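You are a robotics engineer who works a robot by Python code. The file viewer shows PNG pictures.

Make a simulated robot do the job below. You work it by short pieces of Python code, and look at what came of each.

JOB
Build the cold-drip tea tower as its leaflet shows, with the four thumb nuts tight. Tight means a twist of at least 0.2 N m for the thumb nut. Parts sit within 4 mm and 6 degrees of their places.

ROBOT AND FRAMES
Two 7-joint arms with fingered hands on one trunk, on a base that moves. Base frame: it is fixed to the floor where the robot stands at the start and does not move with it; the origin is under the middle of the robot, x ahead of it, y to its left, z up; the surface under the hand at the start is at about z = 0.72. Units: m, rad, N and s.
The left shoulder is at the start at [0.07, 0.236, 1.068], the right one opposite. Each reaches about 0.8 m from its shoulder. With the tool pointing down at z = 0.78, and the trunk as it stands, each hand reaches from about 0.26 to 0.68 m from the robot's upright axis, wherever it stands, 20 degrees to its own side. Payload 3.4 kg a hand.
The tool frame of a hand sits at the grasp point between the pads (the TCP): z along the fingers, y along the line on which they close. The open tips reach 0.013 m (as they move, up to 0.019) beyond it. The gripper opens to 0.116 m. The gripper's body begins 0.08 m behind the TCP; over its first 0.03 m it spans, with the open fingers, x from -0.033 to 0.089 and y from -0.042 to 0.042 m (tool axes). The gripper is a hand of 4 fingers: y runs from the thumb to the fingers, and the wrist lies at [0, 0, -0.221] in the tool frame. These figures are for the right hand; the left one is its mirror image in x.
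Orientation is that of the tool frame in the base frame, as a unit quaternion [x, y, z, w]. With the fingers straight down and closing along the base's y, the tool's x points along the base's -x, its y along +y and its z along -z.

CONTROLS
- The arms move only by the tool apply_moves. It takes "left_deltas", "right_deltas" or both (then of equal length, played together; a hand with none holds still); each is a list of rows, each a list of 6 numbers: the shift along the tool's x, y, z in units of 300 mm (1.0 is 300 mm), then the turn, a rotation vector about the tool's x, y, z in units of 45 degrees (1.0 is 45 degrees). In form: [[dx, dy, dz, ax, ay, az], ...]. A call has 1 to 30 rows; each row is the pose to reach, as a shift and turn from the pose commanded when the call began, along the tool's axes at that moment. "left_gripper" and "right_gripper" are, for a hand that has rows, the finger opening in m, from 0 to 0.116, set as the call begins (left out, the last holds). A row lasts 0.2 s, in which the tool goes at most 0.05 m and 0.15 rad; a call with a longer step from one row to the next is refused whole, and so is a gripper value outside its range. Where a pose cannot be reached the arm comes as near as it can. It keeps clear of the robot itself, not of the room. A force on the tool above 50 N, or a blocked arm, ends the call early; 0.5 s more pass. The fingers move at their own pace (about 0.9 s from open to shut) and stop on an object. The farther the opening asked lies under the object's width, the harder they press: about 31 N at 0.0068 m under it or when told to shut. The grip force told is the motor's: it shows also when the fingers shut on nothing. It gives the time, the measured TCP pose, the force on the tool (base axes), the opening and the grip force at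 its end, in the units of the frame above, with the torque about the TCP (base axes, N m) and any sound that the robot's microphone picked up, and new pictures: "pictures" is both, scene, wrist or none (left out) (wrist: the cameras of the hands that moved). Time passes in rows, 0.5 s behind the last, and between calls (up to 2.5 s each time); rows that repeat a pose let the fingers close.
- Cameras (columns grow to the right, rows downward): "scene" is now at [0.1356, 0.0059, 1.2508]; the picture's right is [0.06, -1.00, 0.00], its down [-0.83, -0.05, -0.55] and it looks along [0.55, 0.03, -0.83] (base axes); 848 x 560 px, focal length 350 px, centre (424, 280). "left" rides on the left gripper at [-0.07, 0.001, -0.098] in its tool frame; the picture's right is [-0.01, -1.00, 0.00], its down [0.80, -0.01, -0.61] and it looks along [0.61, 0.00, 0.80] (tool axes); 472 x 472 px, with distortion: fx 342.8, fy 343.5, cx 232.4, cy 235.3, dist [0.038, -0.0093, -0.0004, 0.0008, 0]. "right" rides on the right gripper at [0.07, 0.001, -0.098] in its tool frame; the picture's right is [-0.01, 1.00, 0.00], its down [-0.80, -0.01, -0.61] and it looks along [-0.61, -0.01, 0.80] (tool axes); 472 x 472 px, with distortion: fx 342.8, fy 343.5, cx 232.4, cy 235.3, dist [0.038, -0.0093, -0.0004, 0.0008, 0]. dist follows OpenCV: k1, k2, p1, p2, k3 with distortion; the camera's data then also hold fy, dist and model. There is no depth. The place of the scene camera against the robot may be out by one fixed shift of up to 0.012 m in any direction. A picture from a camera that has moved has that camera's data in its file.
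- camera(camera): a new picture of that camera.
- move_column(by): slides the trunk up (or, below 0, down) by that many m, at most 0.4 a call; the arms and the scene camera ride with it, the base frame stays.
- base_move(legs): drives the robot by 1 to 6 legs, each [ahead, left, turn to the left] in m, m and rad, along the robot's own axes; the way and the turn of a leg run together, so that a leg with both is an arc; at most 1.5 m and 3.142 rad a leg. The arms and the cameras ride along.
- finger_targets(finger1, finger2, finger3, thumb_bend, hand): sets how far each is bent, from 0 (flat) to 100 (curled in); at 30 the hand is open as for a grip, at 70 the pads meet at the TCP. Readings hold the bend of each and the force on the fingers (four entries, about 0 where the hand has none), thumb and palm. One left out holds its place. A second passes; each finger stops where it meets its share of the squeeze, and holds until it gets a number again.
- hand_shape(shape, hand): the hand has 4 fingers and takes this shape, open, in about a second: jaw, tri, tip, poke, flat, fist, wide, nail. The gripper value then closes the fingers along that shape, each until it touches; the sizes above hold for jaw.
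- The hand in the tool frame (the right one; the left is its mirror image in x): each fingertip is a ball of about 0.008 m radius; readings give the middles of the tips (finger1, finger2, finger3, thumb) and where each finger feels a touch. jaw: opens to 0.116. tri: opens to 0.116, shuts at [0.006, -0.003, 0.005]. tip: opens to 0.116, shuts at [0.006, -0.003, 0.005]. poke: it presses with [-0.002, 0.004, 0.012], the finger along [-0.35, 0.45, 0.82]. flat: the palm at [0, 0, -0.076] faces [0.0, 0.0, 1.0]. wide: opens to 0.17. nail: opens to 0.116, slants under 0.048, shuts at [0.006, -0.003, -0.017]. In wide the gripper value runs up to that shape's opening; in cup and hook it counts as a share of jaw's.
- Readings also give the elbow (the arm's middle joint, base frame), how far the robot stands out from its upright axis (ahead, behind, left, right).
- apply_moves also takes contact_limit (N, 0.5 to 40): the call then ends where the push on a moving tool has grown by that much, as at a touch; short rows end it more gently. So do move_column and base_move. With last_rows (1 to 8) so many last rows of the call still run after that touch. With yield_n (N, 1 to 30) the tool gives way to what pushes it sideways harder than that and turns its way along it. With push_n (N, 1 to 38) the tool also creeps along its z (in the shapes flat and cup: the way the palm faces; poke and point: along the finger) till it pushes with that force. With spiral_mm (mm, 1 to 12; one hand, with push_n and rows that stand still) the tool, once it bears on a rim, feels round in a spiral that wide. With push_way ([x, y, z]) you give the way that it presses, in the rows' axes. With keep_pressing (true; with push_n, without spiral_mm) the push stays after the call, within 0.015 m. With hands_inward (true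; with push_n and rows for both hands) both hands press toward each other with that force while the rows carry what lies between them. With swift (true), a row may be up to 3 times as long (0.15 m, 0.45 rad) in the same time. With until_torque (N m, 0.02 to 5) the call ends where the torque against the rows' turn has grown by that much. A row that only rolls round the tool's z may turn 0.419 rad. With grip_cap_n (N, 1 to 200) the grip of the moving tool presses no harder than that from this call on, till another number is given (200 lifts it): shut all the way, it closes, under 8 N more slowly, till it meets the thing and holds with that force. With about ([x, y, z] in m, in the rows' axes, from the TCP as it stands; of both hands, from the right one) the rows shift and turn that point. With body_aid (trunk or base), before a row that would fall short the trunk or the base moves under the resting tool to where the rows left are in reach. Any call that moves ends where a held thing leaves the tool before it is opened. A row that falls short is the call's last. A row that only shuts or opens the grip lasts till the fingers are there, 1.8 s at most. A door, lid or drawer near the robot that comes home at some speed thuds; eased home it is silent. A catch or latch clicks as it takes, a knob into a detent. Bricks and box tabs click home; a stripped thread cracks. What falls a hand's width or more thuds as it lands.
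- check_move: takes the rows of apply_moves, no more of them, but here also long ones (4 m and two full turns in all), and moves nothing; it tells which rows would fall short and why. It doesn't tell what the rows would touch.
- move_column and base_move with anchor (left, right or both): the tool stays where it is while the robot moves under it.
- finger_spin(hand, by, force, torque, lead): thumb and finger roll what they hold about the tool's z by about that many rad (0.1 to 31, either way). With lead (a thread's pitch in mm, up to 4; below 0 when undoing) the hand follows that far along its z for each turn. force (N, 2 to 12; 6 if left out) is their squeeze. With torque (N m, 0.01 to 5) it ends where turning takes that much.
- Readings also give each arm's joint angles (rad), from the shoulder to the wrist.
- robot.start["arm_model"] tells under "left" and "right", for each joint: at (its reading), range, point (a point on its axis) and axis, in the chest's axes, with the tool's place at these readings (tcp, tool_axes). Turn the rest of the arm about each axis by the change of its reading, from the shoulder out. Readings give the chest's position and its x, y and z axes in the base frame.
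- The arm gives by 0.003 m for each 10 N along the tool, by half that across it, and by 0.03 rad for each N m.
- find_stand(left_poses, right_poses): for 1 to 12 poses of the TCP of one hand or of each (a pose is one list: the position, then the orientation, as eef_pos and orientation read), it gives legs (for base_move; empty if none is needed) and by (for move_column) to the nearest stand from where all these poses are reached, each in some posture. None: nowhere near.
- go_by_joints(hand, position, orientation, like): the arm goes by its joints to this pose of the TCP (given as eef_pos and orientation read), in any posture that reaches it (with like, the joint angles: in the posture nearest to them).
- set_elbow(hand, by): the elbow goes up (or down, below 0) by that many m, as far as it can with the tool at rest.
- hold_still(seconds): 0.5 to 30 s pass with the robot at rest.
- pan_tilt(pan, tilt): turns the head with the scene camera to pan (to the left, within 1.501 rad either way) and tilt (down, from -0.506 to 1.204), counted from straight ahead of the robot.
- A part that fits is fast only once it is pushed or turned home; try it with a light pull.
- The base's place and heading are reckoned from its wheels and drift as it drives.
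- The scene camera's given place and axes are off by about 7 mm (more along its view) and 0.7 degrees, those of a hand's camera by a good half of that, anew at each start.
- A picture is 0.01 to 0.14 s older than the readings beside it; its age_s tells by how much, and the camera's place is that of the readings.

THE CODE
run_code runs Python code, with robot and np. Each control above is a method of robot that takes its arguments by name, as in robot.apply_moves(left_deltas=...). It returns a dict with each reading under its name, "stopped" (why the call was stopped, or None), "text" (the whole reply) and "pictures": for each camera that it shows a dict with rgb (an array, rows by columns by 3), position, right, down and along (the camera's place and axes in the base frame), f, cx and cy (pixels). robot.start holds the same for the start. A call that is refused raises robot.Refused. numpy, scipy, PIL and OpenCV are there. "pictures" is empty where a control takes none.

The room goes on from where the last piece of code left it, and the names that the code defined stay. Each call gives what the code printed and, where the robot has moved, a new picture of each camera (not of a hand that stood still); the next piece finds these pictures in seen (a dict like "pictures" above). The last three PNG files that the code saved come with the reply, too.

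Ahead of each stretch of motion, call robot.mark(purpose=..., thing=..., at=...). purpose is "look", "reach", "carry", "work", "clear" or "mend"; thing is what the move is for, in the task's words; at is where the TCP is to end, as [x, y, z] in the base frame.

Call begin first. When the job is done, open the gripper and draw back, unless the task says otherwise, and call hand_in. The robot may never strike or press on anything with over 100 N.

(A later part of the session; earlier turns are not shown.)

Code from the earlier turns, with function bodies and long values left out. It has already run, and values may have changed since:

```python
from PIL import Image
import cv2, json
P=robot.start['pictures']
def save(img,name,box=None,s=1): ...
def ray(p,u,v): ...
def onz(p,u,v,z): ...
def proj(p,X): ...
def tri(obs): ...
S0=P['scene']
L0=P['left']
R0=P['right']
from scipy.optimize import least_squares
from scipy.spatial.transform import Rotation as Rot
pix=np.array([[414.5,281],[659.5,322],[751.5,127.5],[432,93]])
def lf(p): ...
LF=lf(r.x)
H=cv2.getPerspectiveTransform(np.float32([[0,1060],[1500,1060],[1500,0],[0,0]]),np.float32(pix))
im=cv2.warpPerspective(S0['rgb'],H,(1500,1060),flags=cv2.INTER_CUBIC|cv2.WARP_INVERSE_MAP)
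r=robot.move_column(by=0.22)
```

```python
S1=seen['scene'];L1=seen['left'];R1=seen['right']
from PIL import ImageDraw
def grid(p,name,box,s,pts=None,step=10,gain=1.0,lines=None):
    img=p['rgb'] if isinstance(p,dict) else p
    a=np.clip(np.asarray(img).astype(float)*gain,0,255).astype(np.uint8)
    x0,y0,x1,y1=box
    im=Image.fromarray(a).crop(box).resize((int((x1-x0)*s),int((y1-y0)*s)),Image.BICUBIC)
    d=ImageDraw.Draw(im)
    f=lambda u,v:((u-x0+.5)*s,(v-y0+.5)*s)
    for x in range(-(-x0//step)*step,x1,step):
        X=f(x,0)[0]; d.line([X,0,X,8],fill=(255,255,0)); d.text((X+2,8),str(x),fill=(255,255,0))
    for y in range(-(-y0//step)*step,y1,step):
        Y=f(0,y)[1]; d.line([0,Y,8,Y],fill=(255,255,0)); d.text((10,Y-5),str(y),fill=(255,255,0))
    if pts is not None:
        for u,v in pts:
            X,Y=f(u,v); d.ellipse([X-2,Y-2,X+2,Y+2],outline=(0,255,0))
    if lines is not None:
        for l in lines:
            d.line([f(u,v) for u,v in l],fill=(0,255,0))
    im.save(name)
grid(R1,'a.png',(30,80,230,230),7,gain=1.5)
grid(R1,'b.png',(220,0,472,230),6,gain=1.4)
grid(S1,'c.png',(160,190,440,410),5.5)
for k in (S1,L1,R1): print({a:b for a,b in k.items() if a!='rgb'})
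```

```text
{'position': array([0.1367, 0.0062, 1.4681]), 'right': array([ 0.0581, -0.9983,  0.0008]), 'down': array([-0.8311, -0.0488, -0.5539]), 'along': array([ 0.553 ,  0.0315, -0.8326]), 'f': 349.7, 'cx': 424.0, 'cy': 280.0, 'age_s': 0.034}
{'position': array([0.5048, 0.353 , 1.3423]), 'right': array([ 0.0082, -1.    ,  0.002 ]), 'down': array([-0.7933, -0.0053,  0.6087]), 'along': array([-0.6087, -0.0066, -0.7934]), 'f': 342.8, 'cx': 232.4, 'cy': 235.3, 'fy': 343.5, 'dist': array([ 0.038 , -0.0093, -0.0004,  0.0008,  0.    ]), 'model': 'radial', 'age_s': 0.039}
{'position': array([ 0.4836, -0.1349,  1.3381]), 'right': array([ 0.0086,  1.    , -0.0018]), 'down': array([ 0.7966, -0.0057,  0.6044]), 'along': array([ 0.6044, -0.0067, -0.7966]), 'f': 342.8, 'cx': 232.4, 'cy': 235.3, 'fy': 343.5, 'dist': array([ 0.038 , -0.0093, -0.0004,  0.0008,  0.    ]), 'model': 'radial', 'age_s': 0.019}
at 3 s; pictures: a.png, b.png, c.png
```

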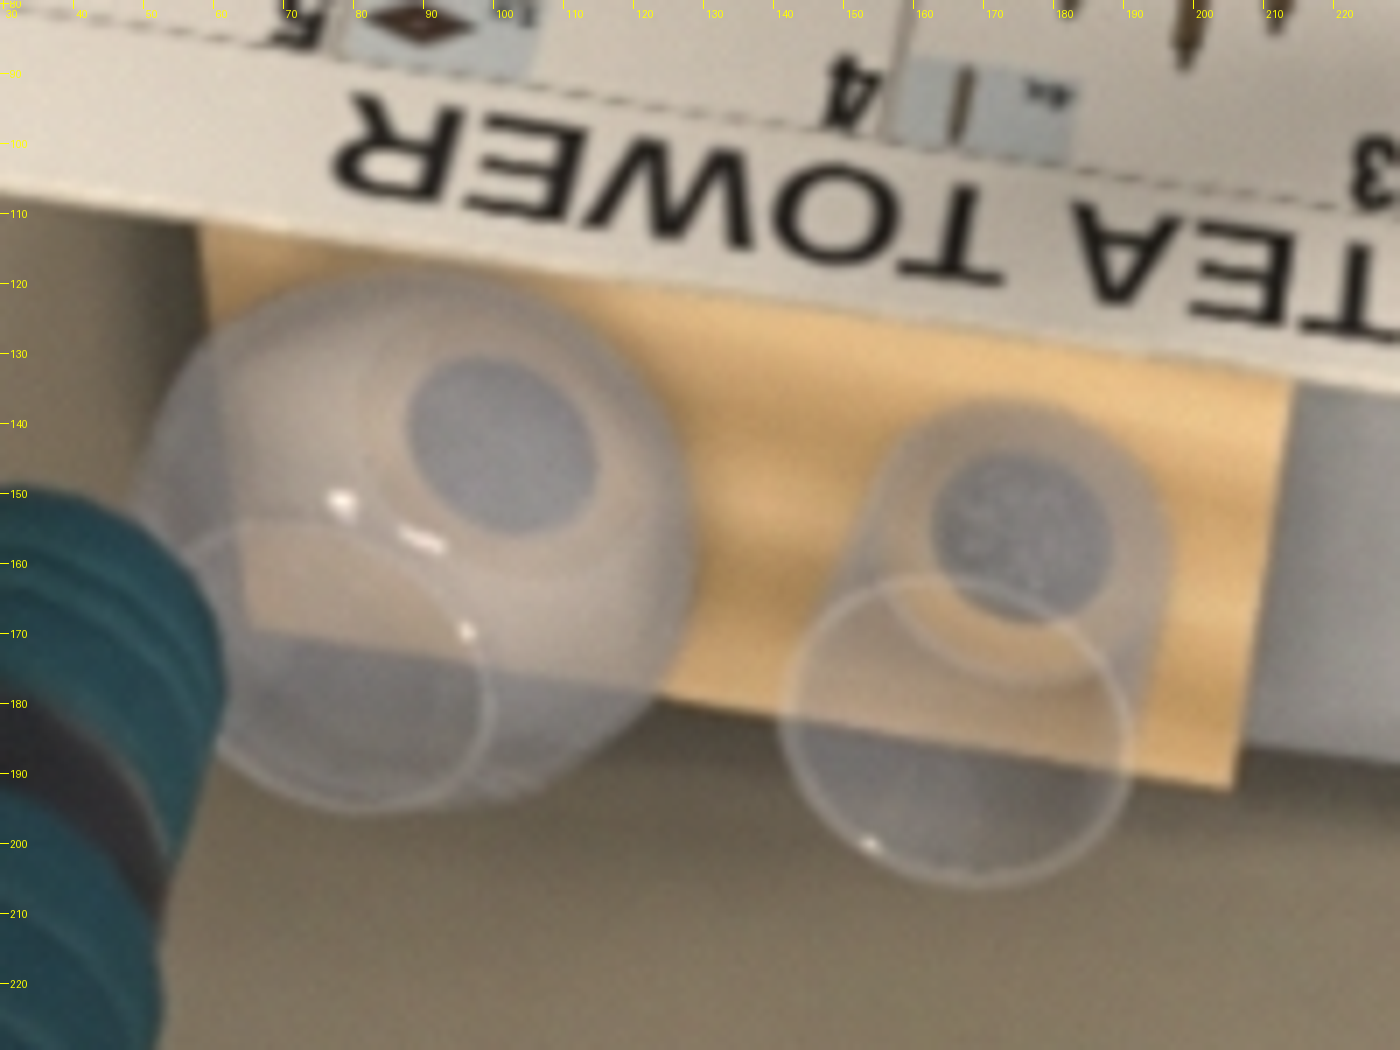

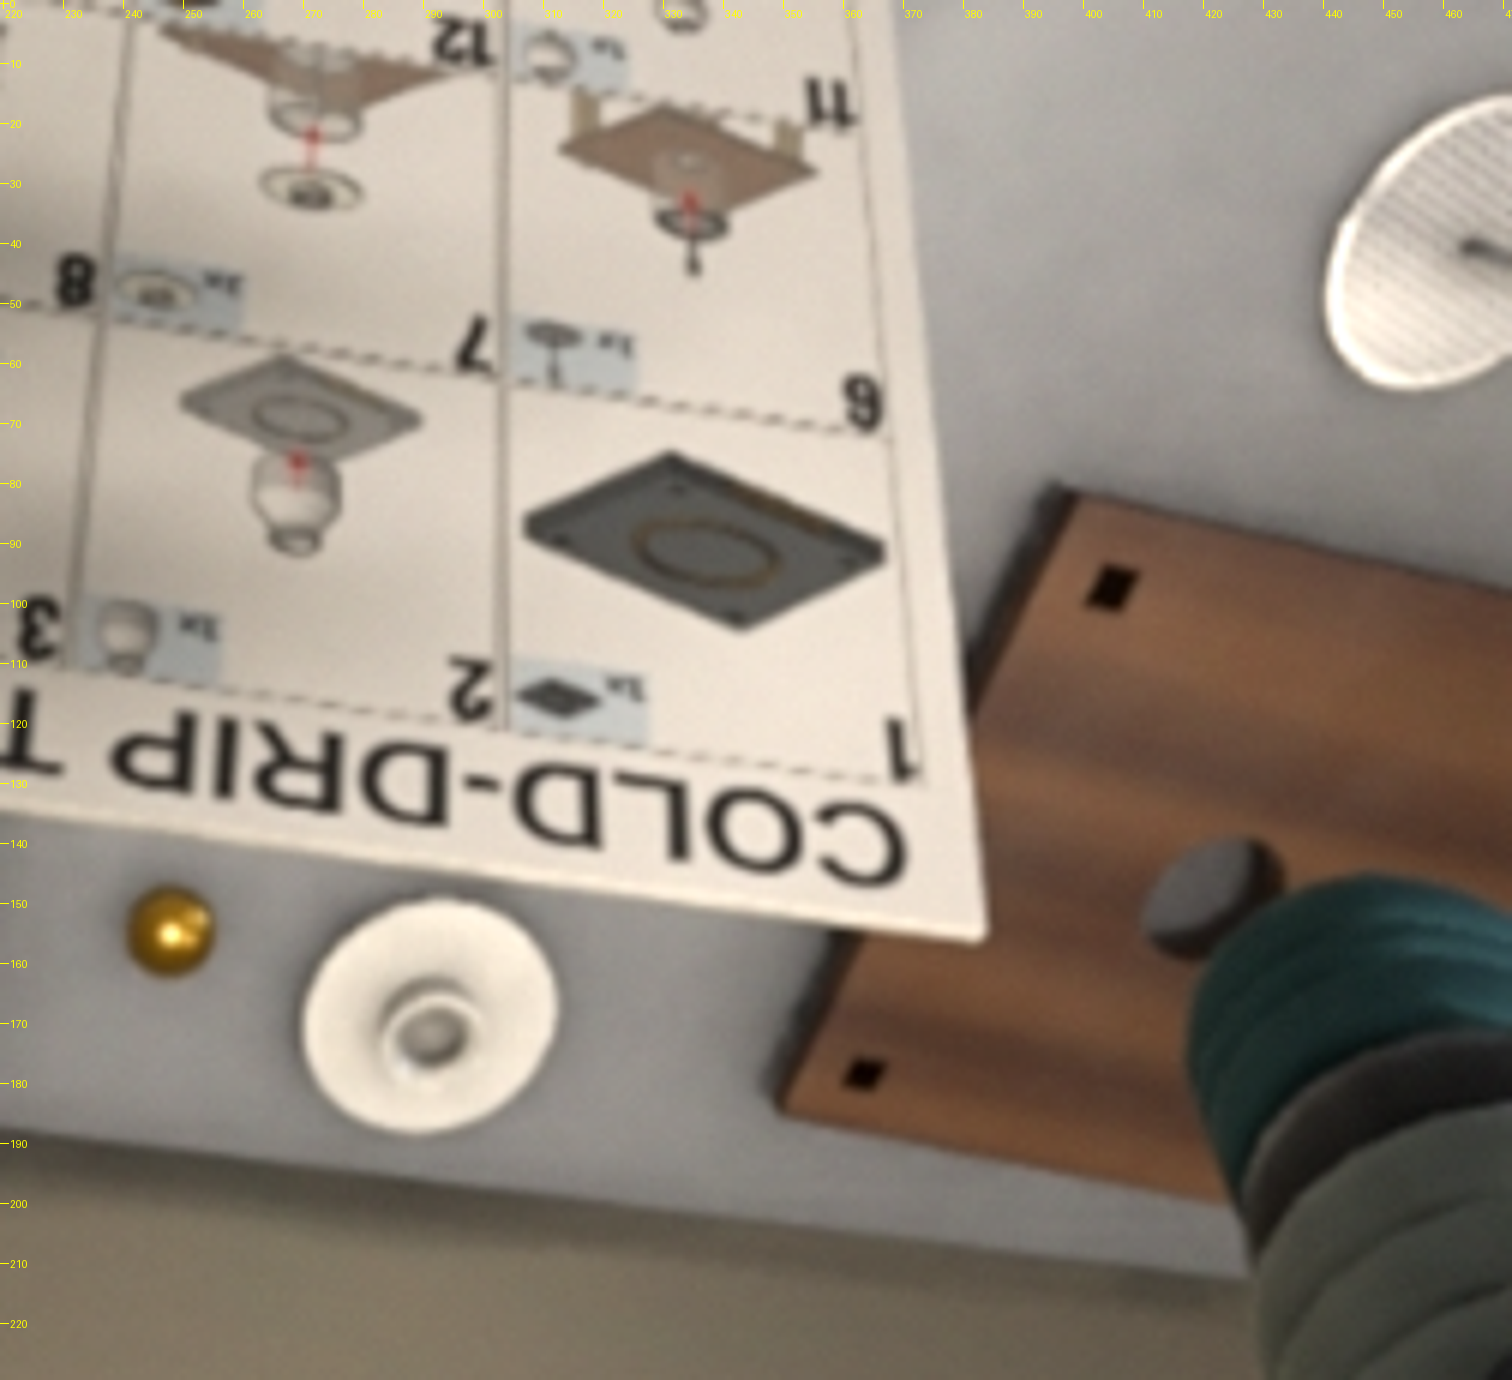

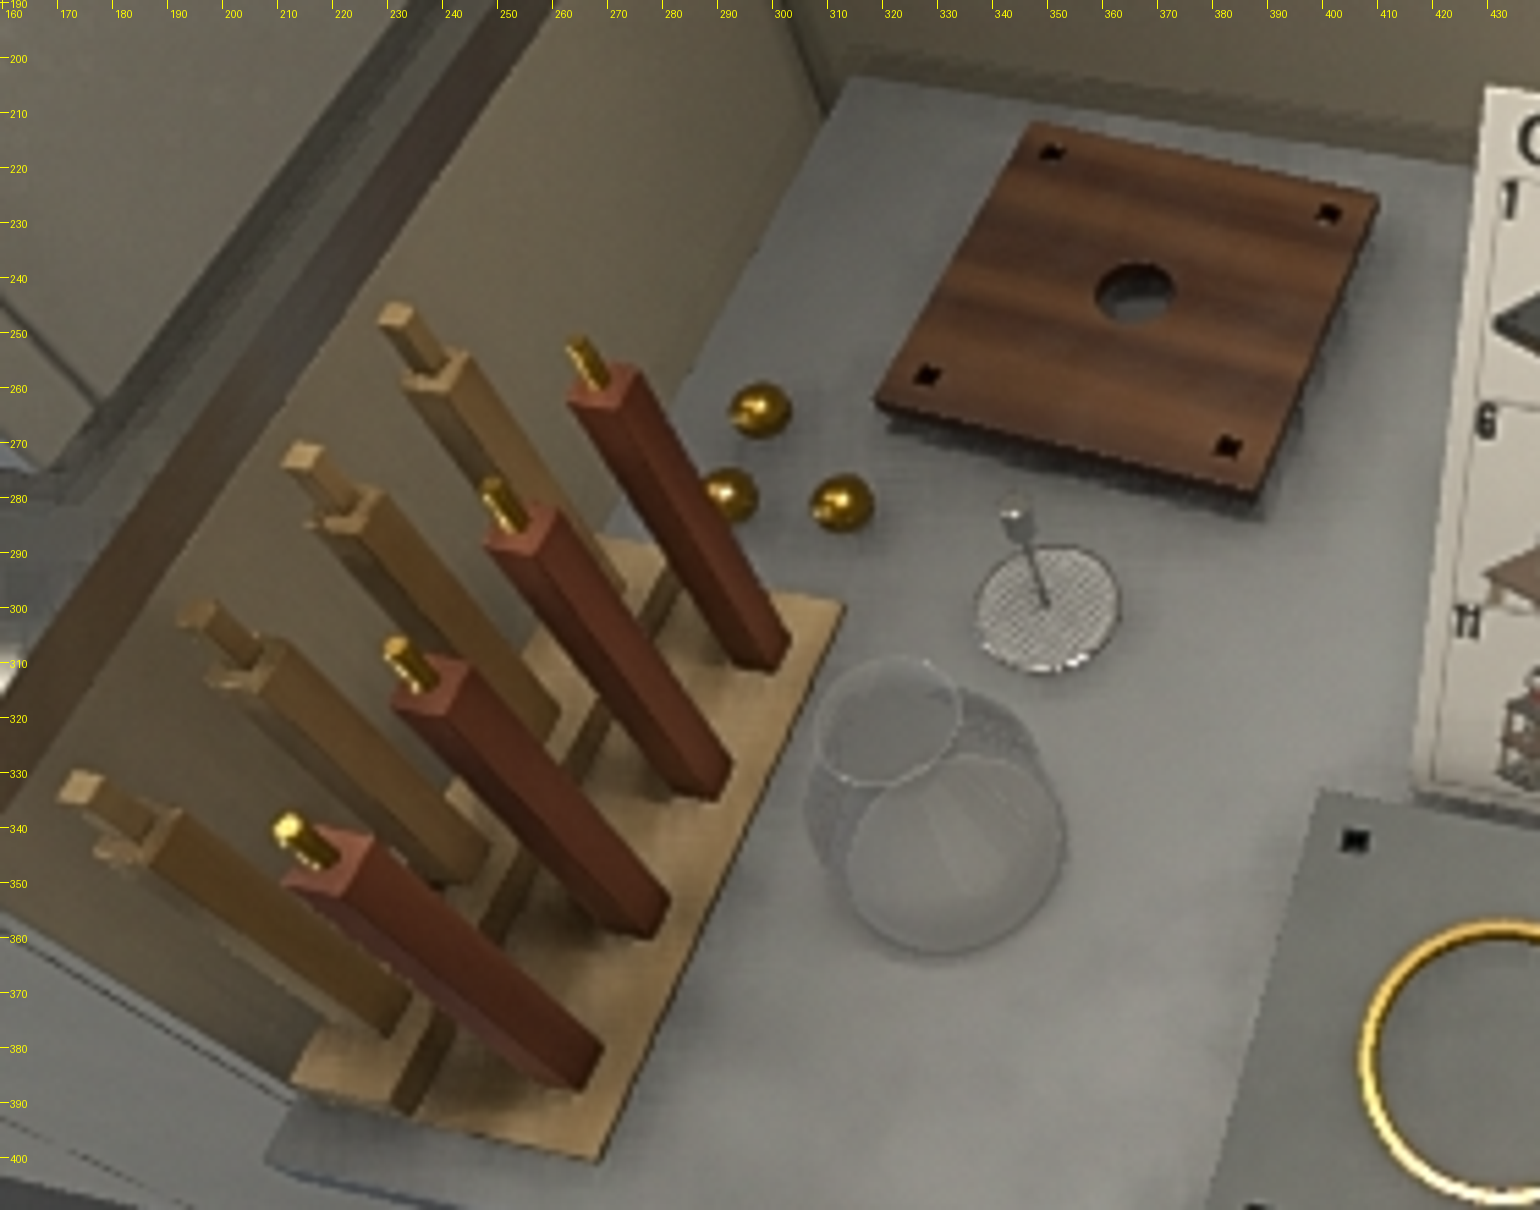

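```python
def shot(c,n=4):
    ps=[robot.camera(camera=c)['pictures'][c] for _ in range(n)]
    p=dict(ps[-1]); p['rgb']=np.round(np.mean([q['rgb'].astype(float) for q in ps],0)).astype(np.uint8)
    return p
S1=shot('scene');L1=shot('left');R1=shot('right')
print({a:b for a,b in S1.items() if a!='rgb'})
grid(S1,'a.png',(365,320,660,500),5)
grid(L1,'b.png',(150,0,472,150),5)
grid(S1,'c.png',(420,190,670,260),6,gain=1.3)
```

```text
{'position': array([0.1367, 0.0062, 1.4681]), 'right': array([ 0.0581, -0.9983,  0.0008]), 'down': array([-0.8311, -0.0488, -0.5539]), 'along': array([ 0.553 ,  0.0315, -0.8326]), 'f': 349.7, 'cx': 424.0, 'cy': 280.0, 'age_s': 0.034}
at 3 s; pictures: a.png, b.png, c.png
```

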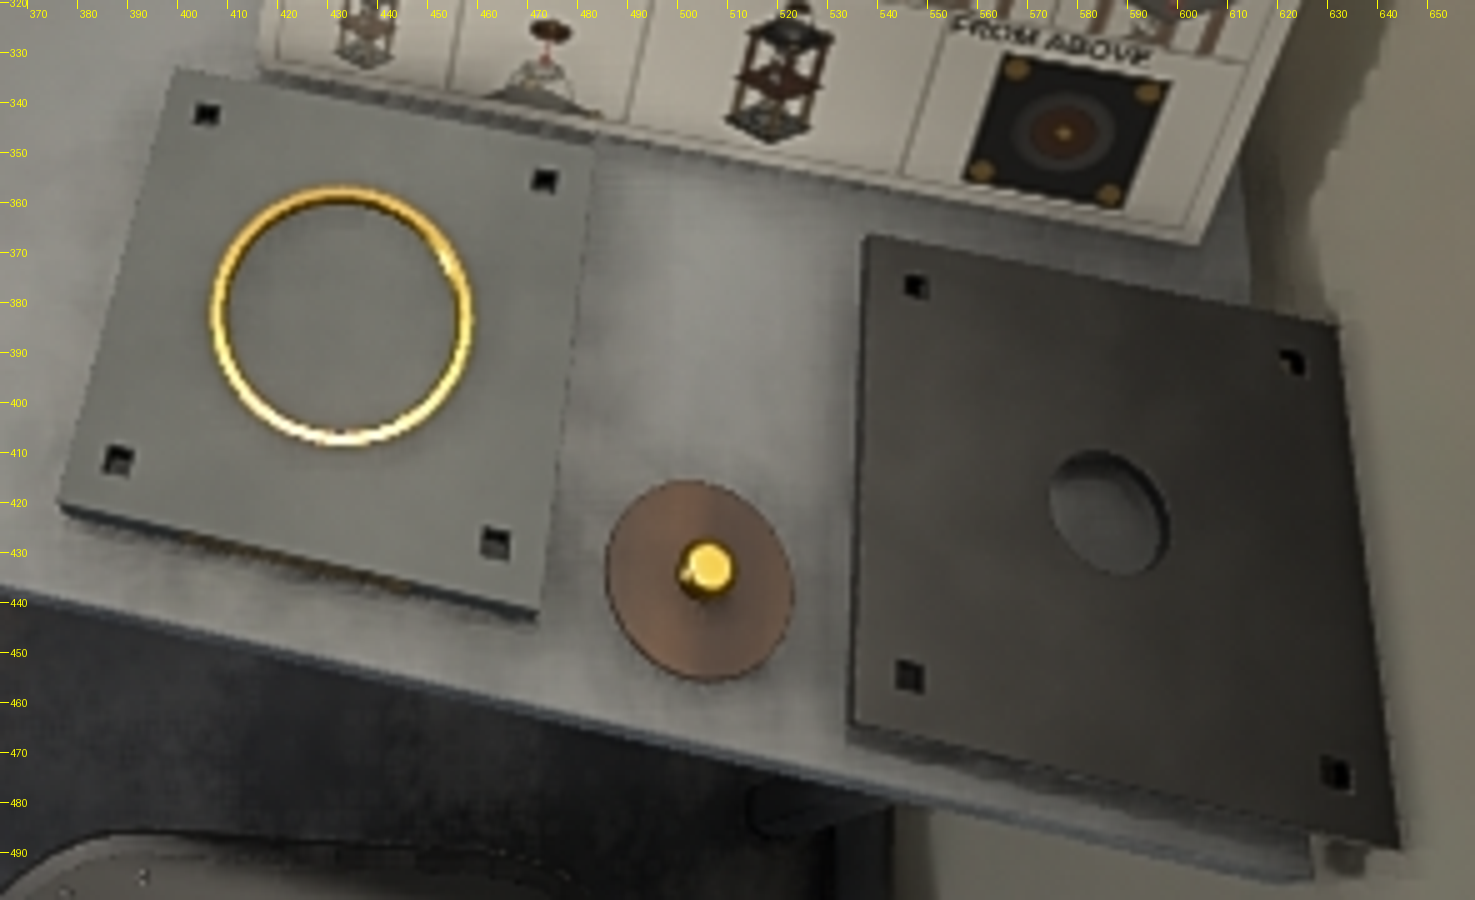

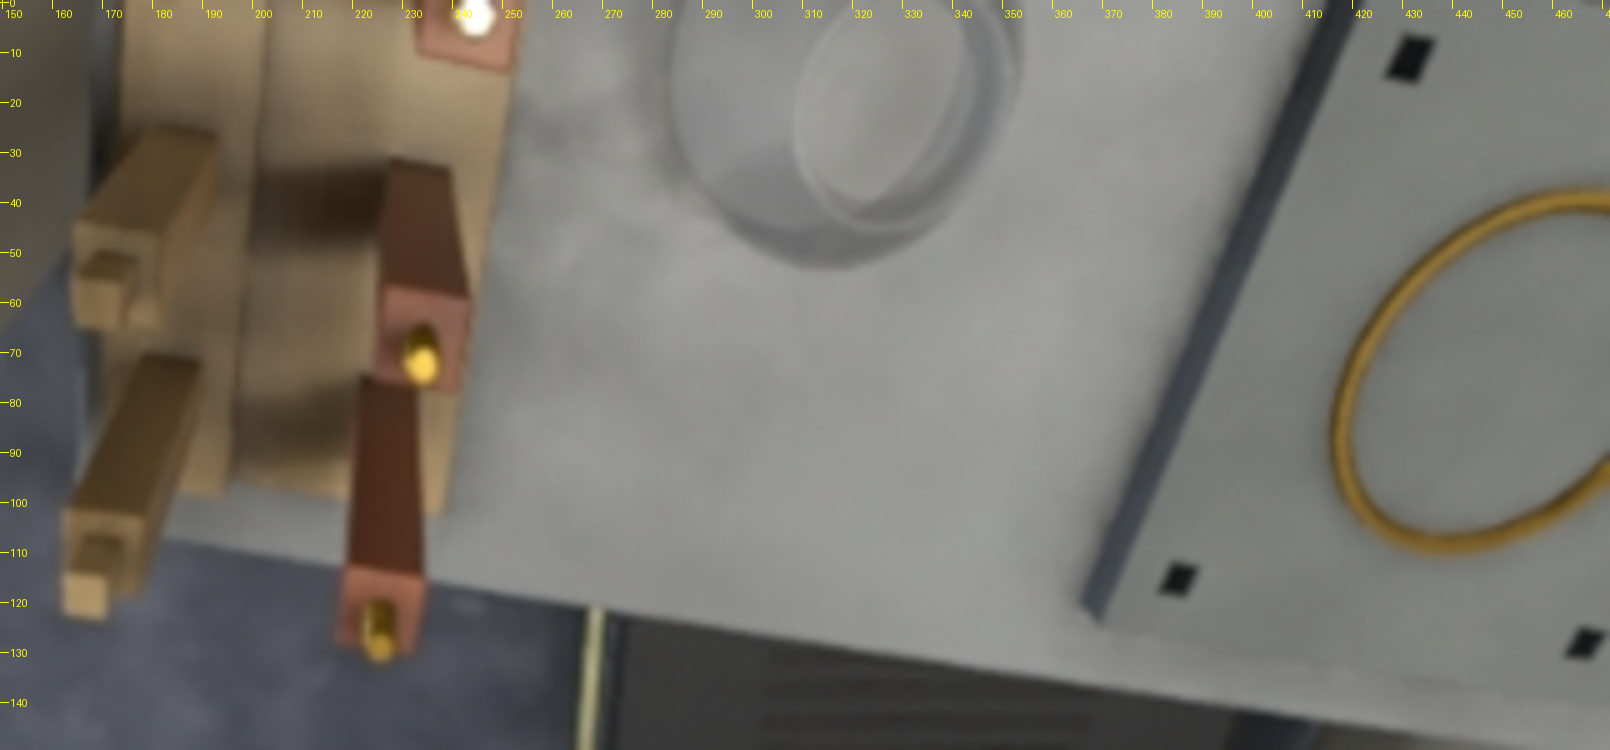

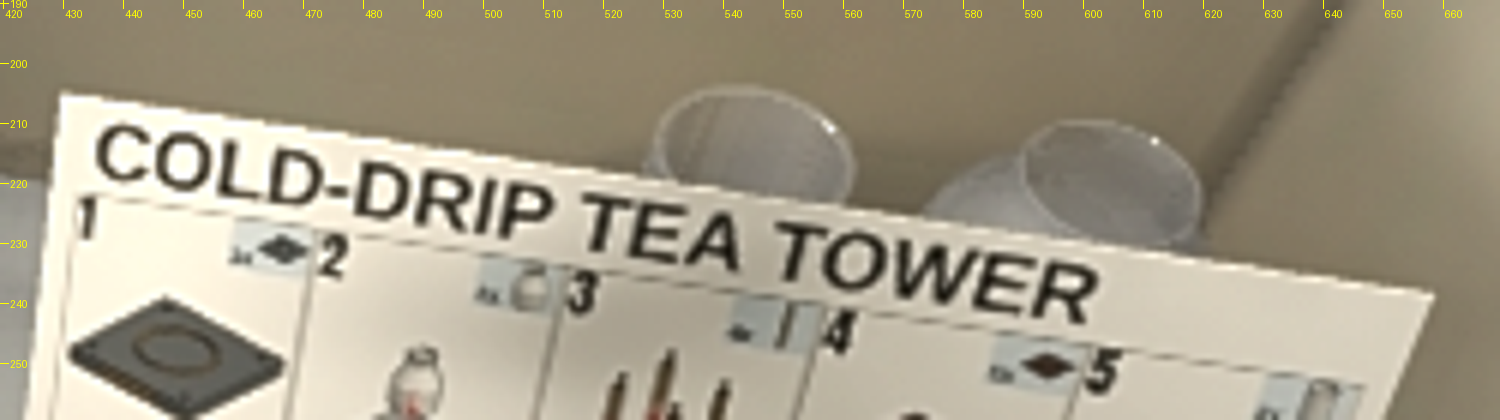

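```python
V={'S0':(S0,'S'),'S1':(S1,'S'),'L0':(L0,'L'),'L1':(L1,'L'),'R0':(R0,'R'),'R1':(R1,'R')}
OBS={}
def ob(view,**kw):
    for k,v in kw.items(): OBS[(view,k)]=np.array(v,float)
ob('S1',bFL=(405.4,341.8),bFR=(473.3,355.4),bNR=(463.4,427.9),bNL=(388,411.5),tFL=(547.7,376.9),tFR=(622.9,391.9),tNR=(631.7,474.1),tNL=(546.3,454.7),
   mFL=(350.8,217.3),mFR=(401,228.2),mNR=(382.8,270.6),mNL=(328.2,257.9),u1=(211.9,339.9),u2=(231.7,307.3),u3=(249.1,278.2),u4=(264.4,252.4),
   l1=(174.2,332.6),l2=(195.5,301),l3=(214.6,272.4),l4=(231.5,247),lfTL=(429.7,205),fs=(349.7,299.3),n1=(297.8,264),n2=(312.7,281),fk=(344.2,282.7),lk=(506.3,432.8))
ob('S0',bFL=(400.3,289),bFR=(488.5,304.8),bNR=(477.8,394.8),bNL=(375.5,373.3),tFL=(587.5,329.8),tFR=(689.5,348.5),tNR=(714,455.5),tNL=(593.3,429.8),
   mFL=(334.5,150.5),mFR=(396,161.5),mNR=(372,207),mNL=(304.5,193),u1=(112.8,256.3),u2=(149.5,217),u3=(179.8,183.5),u4=(206,153.5),
   l1=(60.8,248),l2=(99.8,209.8),l3=(133.5,177.3),l4=(162.5,149),lfTL=(431.6,92.5),fs=(329.8,241.3),n1=(267,202),n2=(284.7,220.7),fk=(320.6,212.2),lk=(537,400.3))
ob('L0',u1=(222.5,244.8),u2=(237.2,161.2),u3=(261.2,41.2),l1=(119.2,230.5),l2=(114.8,141.8))
ob('L1',u1=(225.5,129.1),u2=(234.1,72.7),u3=(244.9,2.9),l1=(166.5,118.5),l2=(169.3,59.9),bFL=(431.5,11.3),bNL=(385.3,115.3),bNR=(466.3,128.2))
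ob('R1',mNR=(404.8,97.5),mFR=(363.5,178.5),lfTL=(384,156.5),fs=(464.5,40.5))
def corr(p,c):
    q=dict(p); M=np.array([p['right'],p['down'],p['along']]).T
    U,_,Wt=np.linalg.svd(M); M=U@Wt
    q['position']=np.array(p['position'])+M@c[:3]
    M=M@Rot.from_rotvec(c[3:]).as_matrix()
    q['right'],q['down'],q['along']=M.T
    return q
CAL={'S':np.zeros(6),'L':np.zeros(6),'R':np.zeros(6)}; VC={}; PT={}
EXTRA=[]
def BA(verbose=True):
    global PT
    names=sorted({k for _,k in OBS}); views=sorted({v for v,_ in OBS})
    x0=np.concatenate([CAL[c] for c in 'SLR']+[VC.get(v,np.zeros(6)) for v in views]+[PT[n] if n in PT else tri([(V[v][0],*OBS[(v,k)]) for v,k in OBS if k==n])[0] for n in names])
    byv={v:[k for vv,k in OBS if vv==v] for v in views}
    def un(x):
        cal={c:x[6*i:6*i+6] for i,c in enumerate('SLR')}
        vc={v:x[18+6*i:24+6*i] for i,v in enumerate(views)}
        o=18+6*len(views); pt={n:x[o+3*i:o+3*i+3] for i,n in enumerate(names)}
        return cal,vc,pt
    def res(x):
        cal,vc,pt=un(x); r=[]
        for v in views:
            q=corr(V[v][0],cal[V[v][1]]+vc[v])
            r.append(((proj(q,[pt[k] for k in byv[v]])-[OBS[(v,k)] for k in byv[v]])/0.4).ravel())
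        for v in views: r.append(vc[v]/np.array([.0006]*3+[.0015]*3))
        r.append(cal['S']/np.array([.007,.007,.009]+[.009]*3))
        for c in 'LR': r.append(cal[c]/np.array([.0025,.0025,.0035]+[.005]*3))
        for f in EXTRA: r.append(np.atleast_1d(f(pt,cal)))
        return np.concatenate(r)
    s=least_squares(res,x0,x_scale=1e-3,loss='soft_l1',f_scale=2)
    cal,vc,pt=un(s.x); CAL.update(cal); VC.update(vc); PT.update(pt)
    if verbose:
        print('cost',s.cost,len(s.fun)); print(CAL)
        for v in views:
            e=proj(cv(v),[pt[k] for k in byv[v]])-[OBS[(v,k)] for k in byv[v]]
            print(v,'rms %.2f'%np.sqrt((e**2).mean()),[(k,x.round(1)) for k,x in zip(byv[v],e) if np.linalg.norm(x)>.9],VC[v])
def cv(v): return corr(V[v][0],CAL[V[v][1]]+VC.get(v,np.zeros(6)))
def sq(pt,p):
    a,b,c,d=[pt[p+k] for k in ('FL','FR','NR','NL')]
    n=np.linalg.norm
    return np.array([a[2]-b[2],b[2]-c[2],c[2]-d[2],n(a-b)-n(b-c),n(b-c)-n(c-d),n(c-d)-n(d-a),n(a-c)-n(b-d)])/.0002
side=lambda pt,p:np.linalg.norm(pt[p+'FL']-pt[p+'NR'])/2**.5
EXTRA[:]=[lambda pt,c:np.concatenate([sq(pt,p) for p in 'bmt']),lambda pt,c:np.array([side(pt,'b')-side(pt,'m'),side(pt,'b')-side(pt,'t')])/.0002,
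  lambda pt,c:np.array([pt[a+'1'][2]-pt[a+k][2] for a in 'ul' for k in '234'])/.0002]
BA()
for k,v in PT.items(): print(k,v)
print(side(PT,'b'))
```

```text
cost 19.438569508402157 215
{'S': array([ 0.0009, -0.0008,  0.0047,  0.0105,  0.0012,  0.0018]), 'L': array([-0.0039,  0.0002, -0.0043, -0.0008,  0.0079,  0.0012]), 'R': array([-0.0037, -0.0019,  0.0008,  0.0003, -0.002 , -0.0007])}
L0 rms 0.21 [] [-0.0002 -0.0001 -0.0003  0.0003 -0.0005  0.0006]
L1 rms 0.24 [] [ 0.0001  0.0001  0.0002 -0.0004  0.0011 -0.0005]
R1 rms 0.09 [] [-0.0002 -0.0001  0.      0.     -0.0002 -0.0001]
S0 rms 0.17 [] [-0.0001 -0.0002 -0.0001  0.0002  0.0002  0.0002]
S1 rms 0.17 [] [ 0.0001  0.0002  0.0001  0.0001 -0.0002 -0.0001]
bFL [0.4575 0.063  0.7491]
bFR [ 0.4351 -0.085   0.7491]
bNL [0.3095 0.0854 0.7491]
bNR [ 0.2871 -0.0626  0.7491]
fk [0.5635 0.2069 0.816 ]
fs [0.5734 0.2124 0.7275]
l1 [0.3678 0.4283 0.9415]
l2 [0.4292 0.419  0.9415]
l3 [0.4901 0.4095 0.9415]
l4 [0.5513 0.4003 0.9415]
lfTL [0.6427 0.0224 0.985 ]
lk [ 0.281  -0.1422  0.759 ]
mFL [0.8278 0.2503 0.7493]
mFR [0.7946 0.1044 0.7493]
mNL [0.6818 0.2835 0.7493]
mNR [0.6487 0.1375 0.7493]
n1 [0.6701 0.3655 0.7312]
n2 [0.6205 0.3144 0.7296]
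tFL [ 0.3969 -0.2378  0.7505]
tFR [ 0.374  -0.3858  0.7505]
tNL [ 0.2489 -0.2149  0.7504]
tNR [ 0.226  -0.3629  0.7505]
u1 [0.3574 0.3595 0.9438]
u2 [0.419  0.3503 0.9437]
u3 [0.4794 0.3406 0.9438]
u4 [0.5409 0.3316 0.9438]
0.14972980655439136
at 3 s; pictures: none, as the robot has not moved
```

```python
s0,s1,l0,l1,r0,r1=[cv(v) for v in ('S0','S1','L0','L1','R0','R1')]
def T(n,*o): 
    X,e=tri(o); print(n,X,e); return X
T('tableNL',(s0,396/4+39.5,970/4+119.5),(s1,264/5.5+159.5,1160/5.5+189.5))
T('tableFL',(s0,1015/4+39.5,78/4+119.5),(s1,850/5.5+159.5,76/5.5+189.5))
T('rack NR',(s0,712/4+39.5,966/4+119.5),(s1,598/5.5+159.5,1160/5.5+189.5),(l1,440/5+149.5,515/5-.5))
T('rack FR',(s0,978/4+39.5,486/4+119.5),(s1,844/5.5+159.5,604/5.5+189.5))
T('rack high NR top',(s0,512/4+39.5,910/4+119.5),(s1,391/5.5+159.5,1101/5.5+189.5))
T('base NL top',(s0,78/4+339.5,496/4+259.5),(s1,57/5+364.5,503/5+319.5),(l1,1101/5+149.5,624/5-.5))
T('base NL bot',(s0,87/4+339.5,524/4+259.5),(s1,64/5+364.5,514/5+319.5),(l1,1080/5+149.5,602/5-.5))
T('mid NL top',(s0,1010/4+39.5,316/4+119.5),(s1,874/5.5+159.5,399/5.5+189.5))
T('mid NR top',(s0,1358/4+39.5,386/4+119.5),(s1,1256/5.5+159.5,492/5.5+189.5),(r1,1078/6+219.5,490/6-.5))
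T('top NR top',(s0,1581/4+339.5,868/4+259.5),(s1,1401/5+364.5,848/5+319.5))
# post shoulders
for n,(a,b) in dict(u2FL=((668,391),(386,284)),u2FR=((767,403),(470,293)),u2NR=((750,488),(459,392)),u1FL=((636,641),(345,566)),u1FR=((717,648),(426,574)),u1NR=((706,712),(417,654)),
   l1FL=((352,584),(63,510)),l1FR=((428,591),(144,516)),l2FL=((337,322),(77,222)),l2FR=((430,333),(159,231)),l1botFR=((518,362),(200,359)),u2botFL=((681,188),(390,157)),u2botFR=((735,195),(451,165))).items():
    T(n,(l0,a[0]/3-.5,a[1]/3-.5),(l1,b[0]/5+149.5,b[1]/5-.5))
T('carafe rim',(s0,984/4+39.5,531/4+119.5),(s1,888/5.5+159.5,721/5.5+189.5),(l0,1196/3-.5,165/3-.5))
T('cyl rim',(s1,755/6+419.5,152/6+189.5),(r1,957/7+29.5,731/7+79.5))
T('globe rim',(s1,1110/6+419.5,182/6+189.5),(r1,325/7+29.5,666/7+79.5))
print('nut4',onz(r1,171/6+219.5,932/6-.5,.731),'disc',onz(r1,430/6+219.5,1016/6-.5,.73))
print('far table edge',onz(r1,219.5,1128/6-.5,.722),onz(r1,1230/6+219.5,1277/6-.5,.722))
T('counter corner',(s1,130,363),(l1,114,143))
grid(S1,'a.png',(0,20,330,420),3.5,step=20)
grid(S0,'b.png',(255,195,365,325),10,gain=1.3)
grid(L0,'c.png',(290,0,460,120),8,gain=1.2)
```

```text
tableNL [0.3196 0.4725 0.7111] [0.0003, 0.0003]
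tableFL [0.9106 0.3806 0.7176] [0.002, 0.002]
rack NR [0.3232 0.339  0.7243] [0.0008, 0.0002, 0.001]
rack FR [0.5669 0.3008 0.73  ] [0.0005, 0.0005]
rack high NR top [0.3375 0.4179 0.7362] [0.0002, 0.0002]
base NL top [0.2933 0.1073 0.7472] [0.0007, 0.0009, 0.0002]
base NL bot [0.2925 0.1072 0.7228] [0.0012, 0.001, 0.0005]
mid NL top [0.6698 0.3078 0.7444] [0.0002, 0.0002]
mid NR top [0.6236 0.1209 0.7506] [0.0006, 0.0008, 0.0003]
top NR top [ 0.2039 -0.3814  0.7472] [0.0001, 0.0001]
u2FL [0.4309 0.3588 0.9261] [0.0006, 0.0006]
u2FR [0.4299 0.3399 0.9291] [0.0, 0.0]
u2NR [0.4081 0.3416 0.9213] [0.0002, 0.0002]
u1FL [0.3691 0.3677 0.9223] [0.0003, 0.0003]
u1FR [0.3676 0.3482 0.9229] [0.0001, 0.0001]
u1NR [0.3473 0.3503 0.9217] [0.0001, 0.0001]
l1FL [0.3775 0.4365 0.9107] [0.0007, 0.0007]
l1FR [0.3781 0.4168 0.9151] [0.0, 0.0]
l2FL [0.4395 0.4263 0.9131] [0.0003, 0.0003]
l2FR [0.438 0.408 0.914] [0.0005, 0.0005]
l1botFR [0.3785 0.4165 0.7581] [0.0006, 0.0006]
u2botFL [0.4312 0.3578 0.7404] [0.0001, 0.0001]
u2botFR [0.4294 0.3393 0.7405] [0.0002, 0.0002]
carafe rim [0.4555 0.2296 0.839 ] [0.0002, 0.0003, 0.0005]
cyl rim [ 0.7272 -0.24    0.8879] [0.0004, 0.0004]
globe rim [ 0.7037 -0.3607  0.9032] [0.0003, 0.0003]
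nut4 [ 0.7523 -0.1145  0.731 ] disc [ 0.7822 -0.0307  0.73  ]
far table edge [ 0.8263 -0.1707  0.722 ] [0.8901 0.2602 0.722 ]
counter corner [0.3241 0.5058 0.9073] [0.0018, 0.0018]
at 3 s; pictures: a.png, b.png, c.png
```

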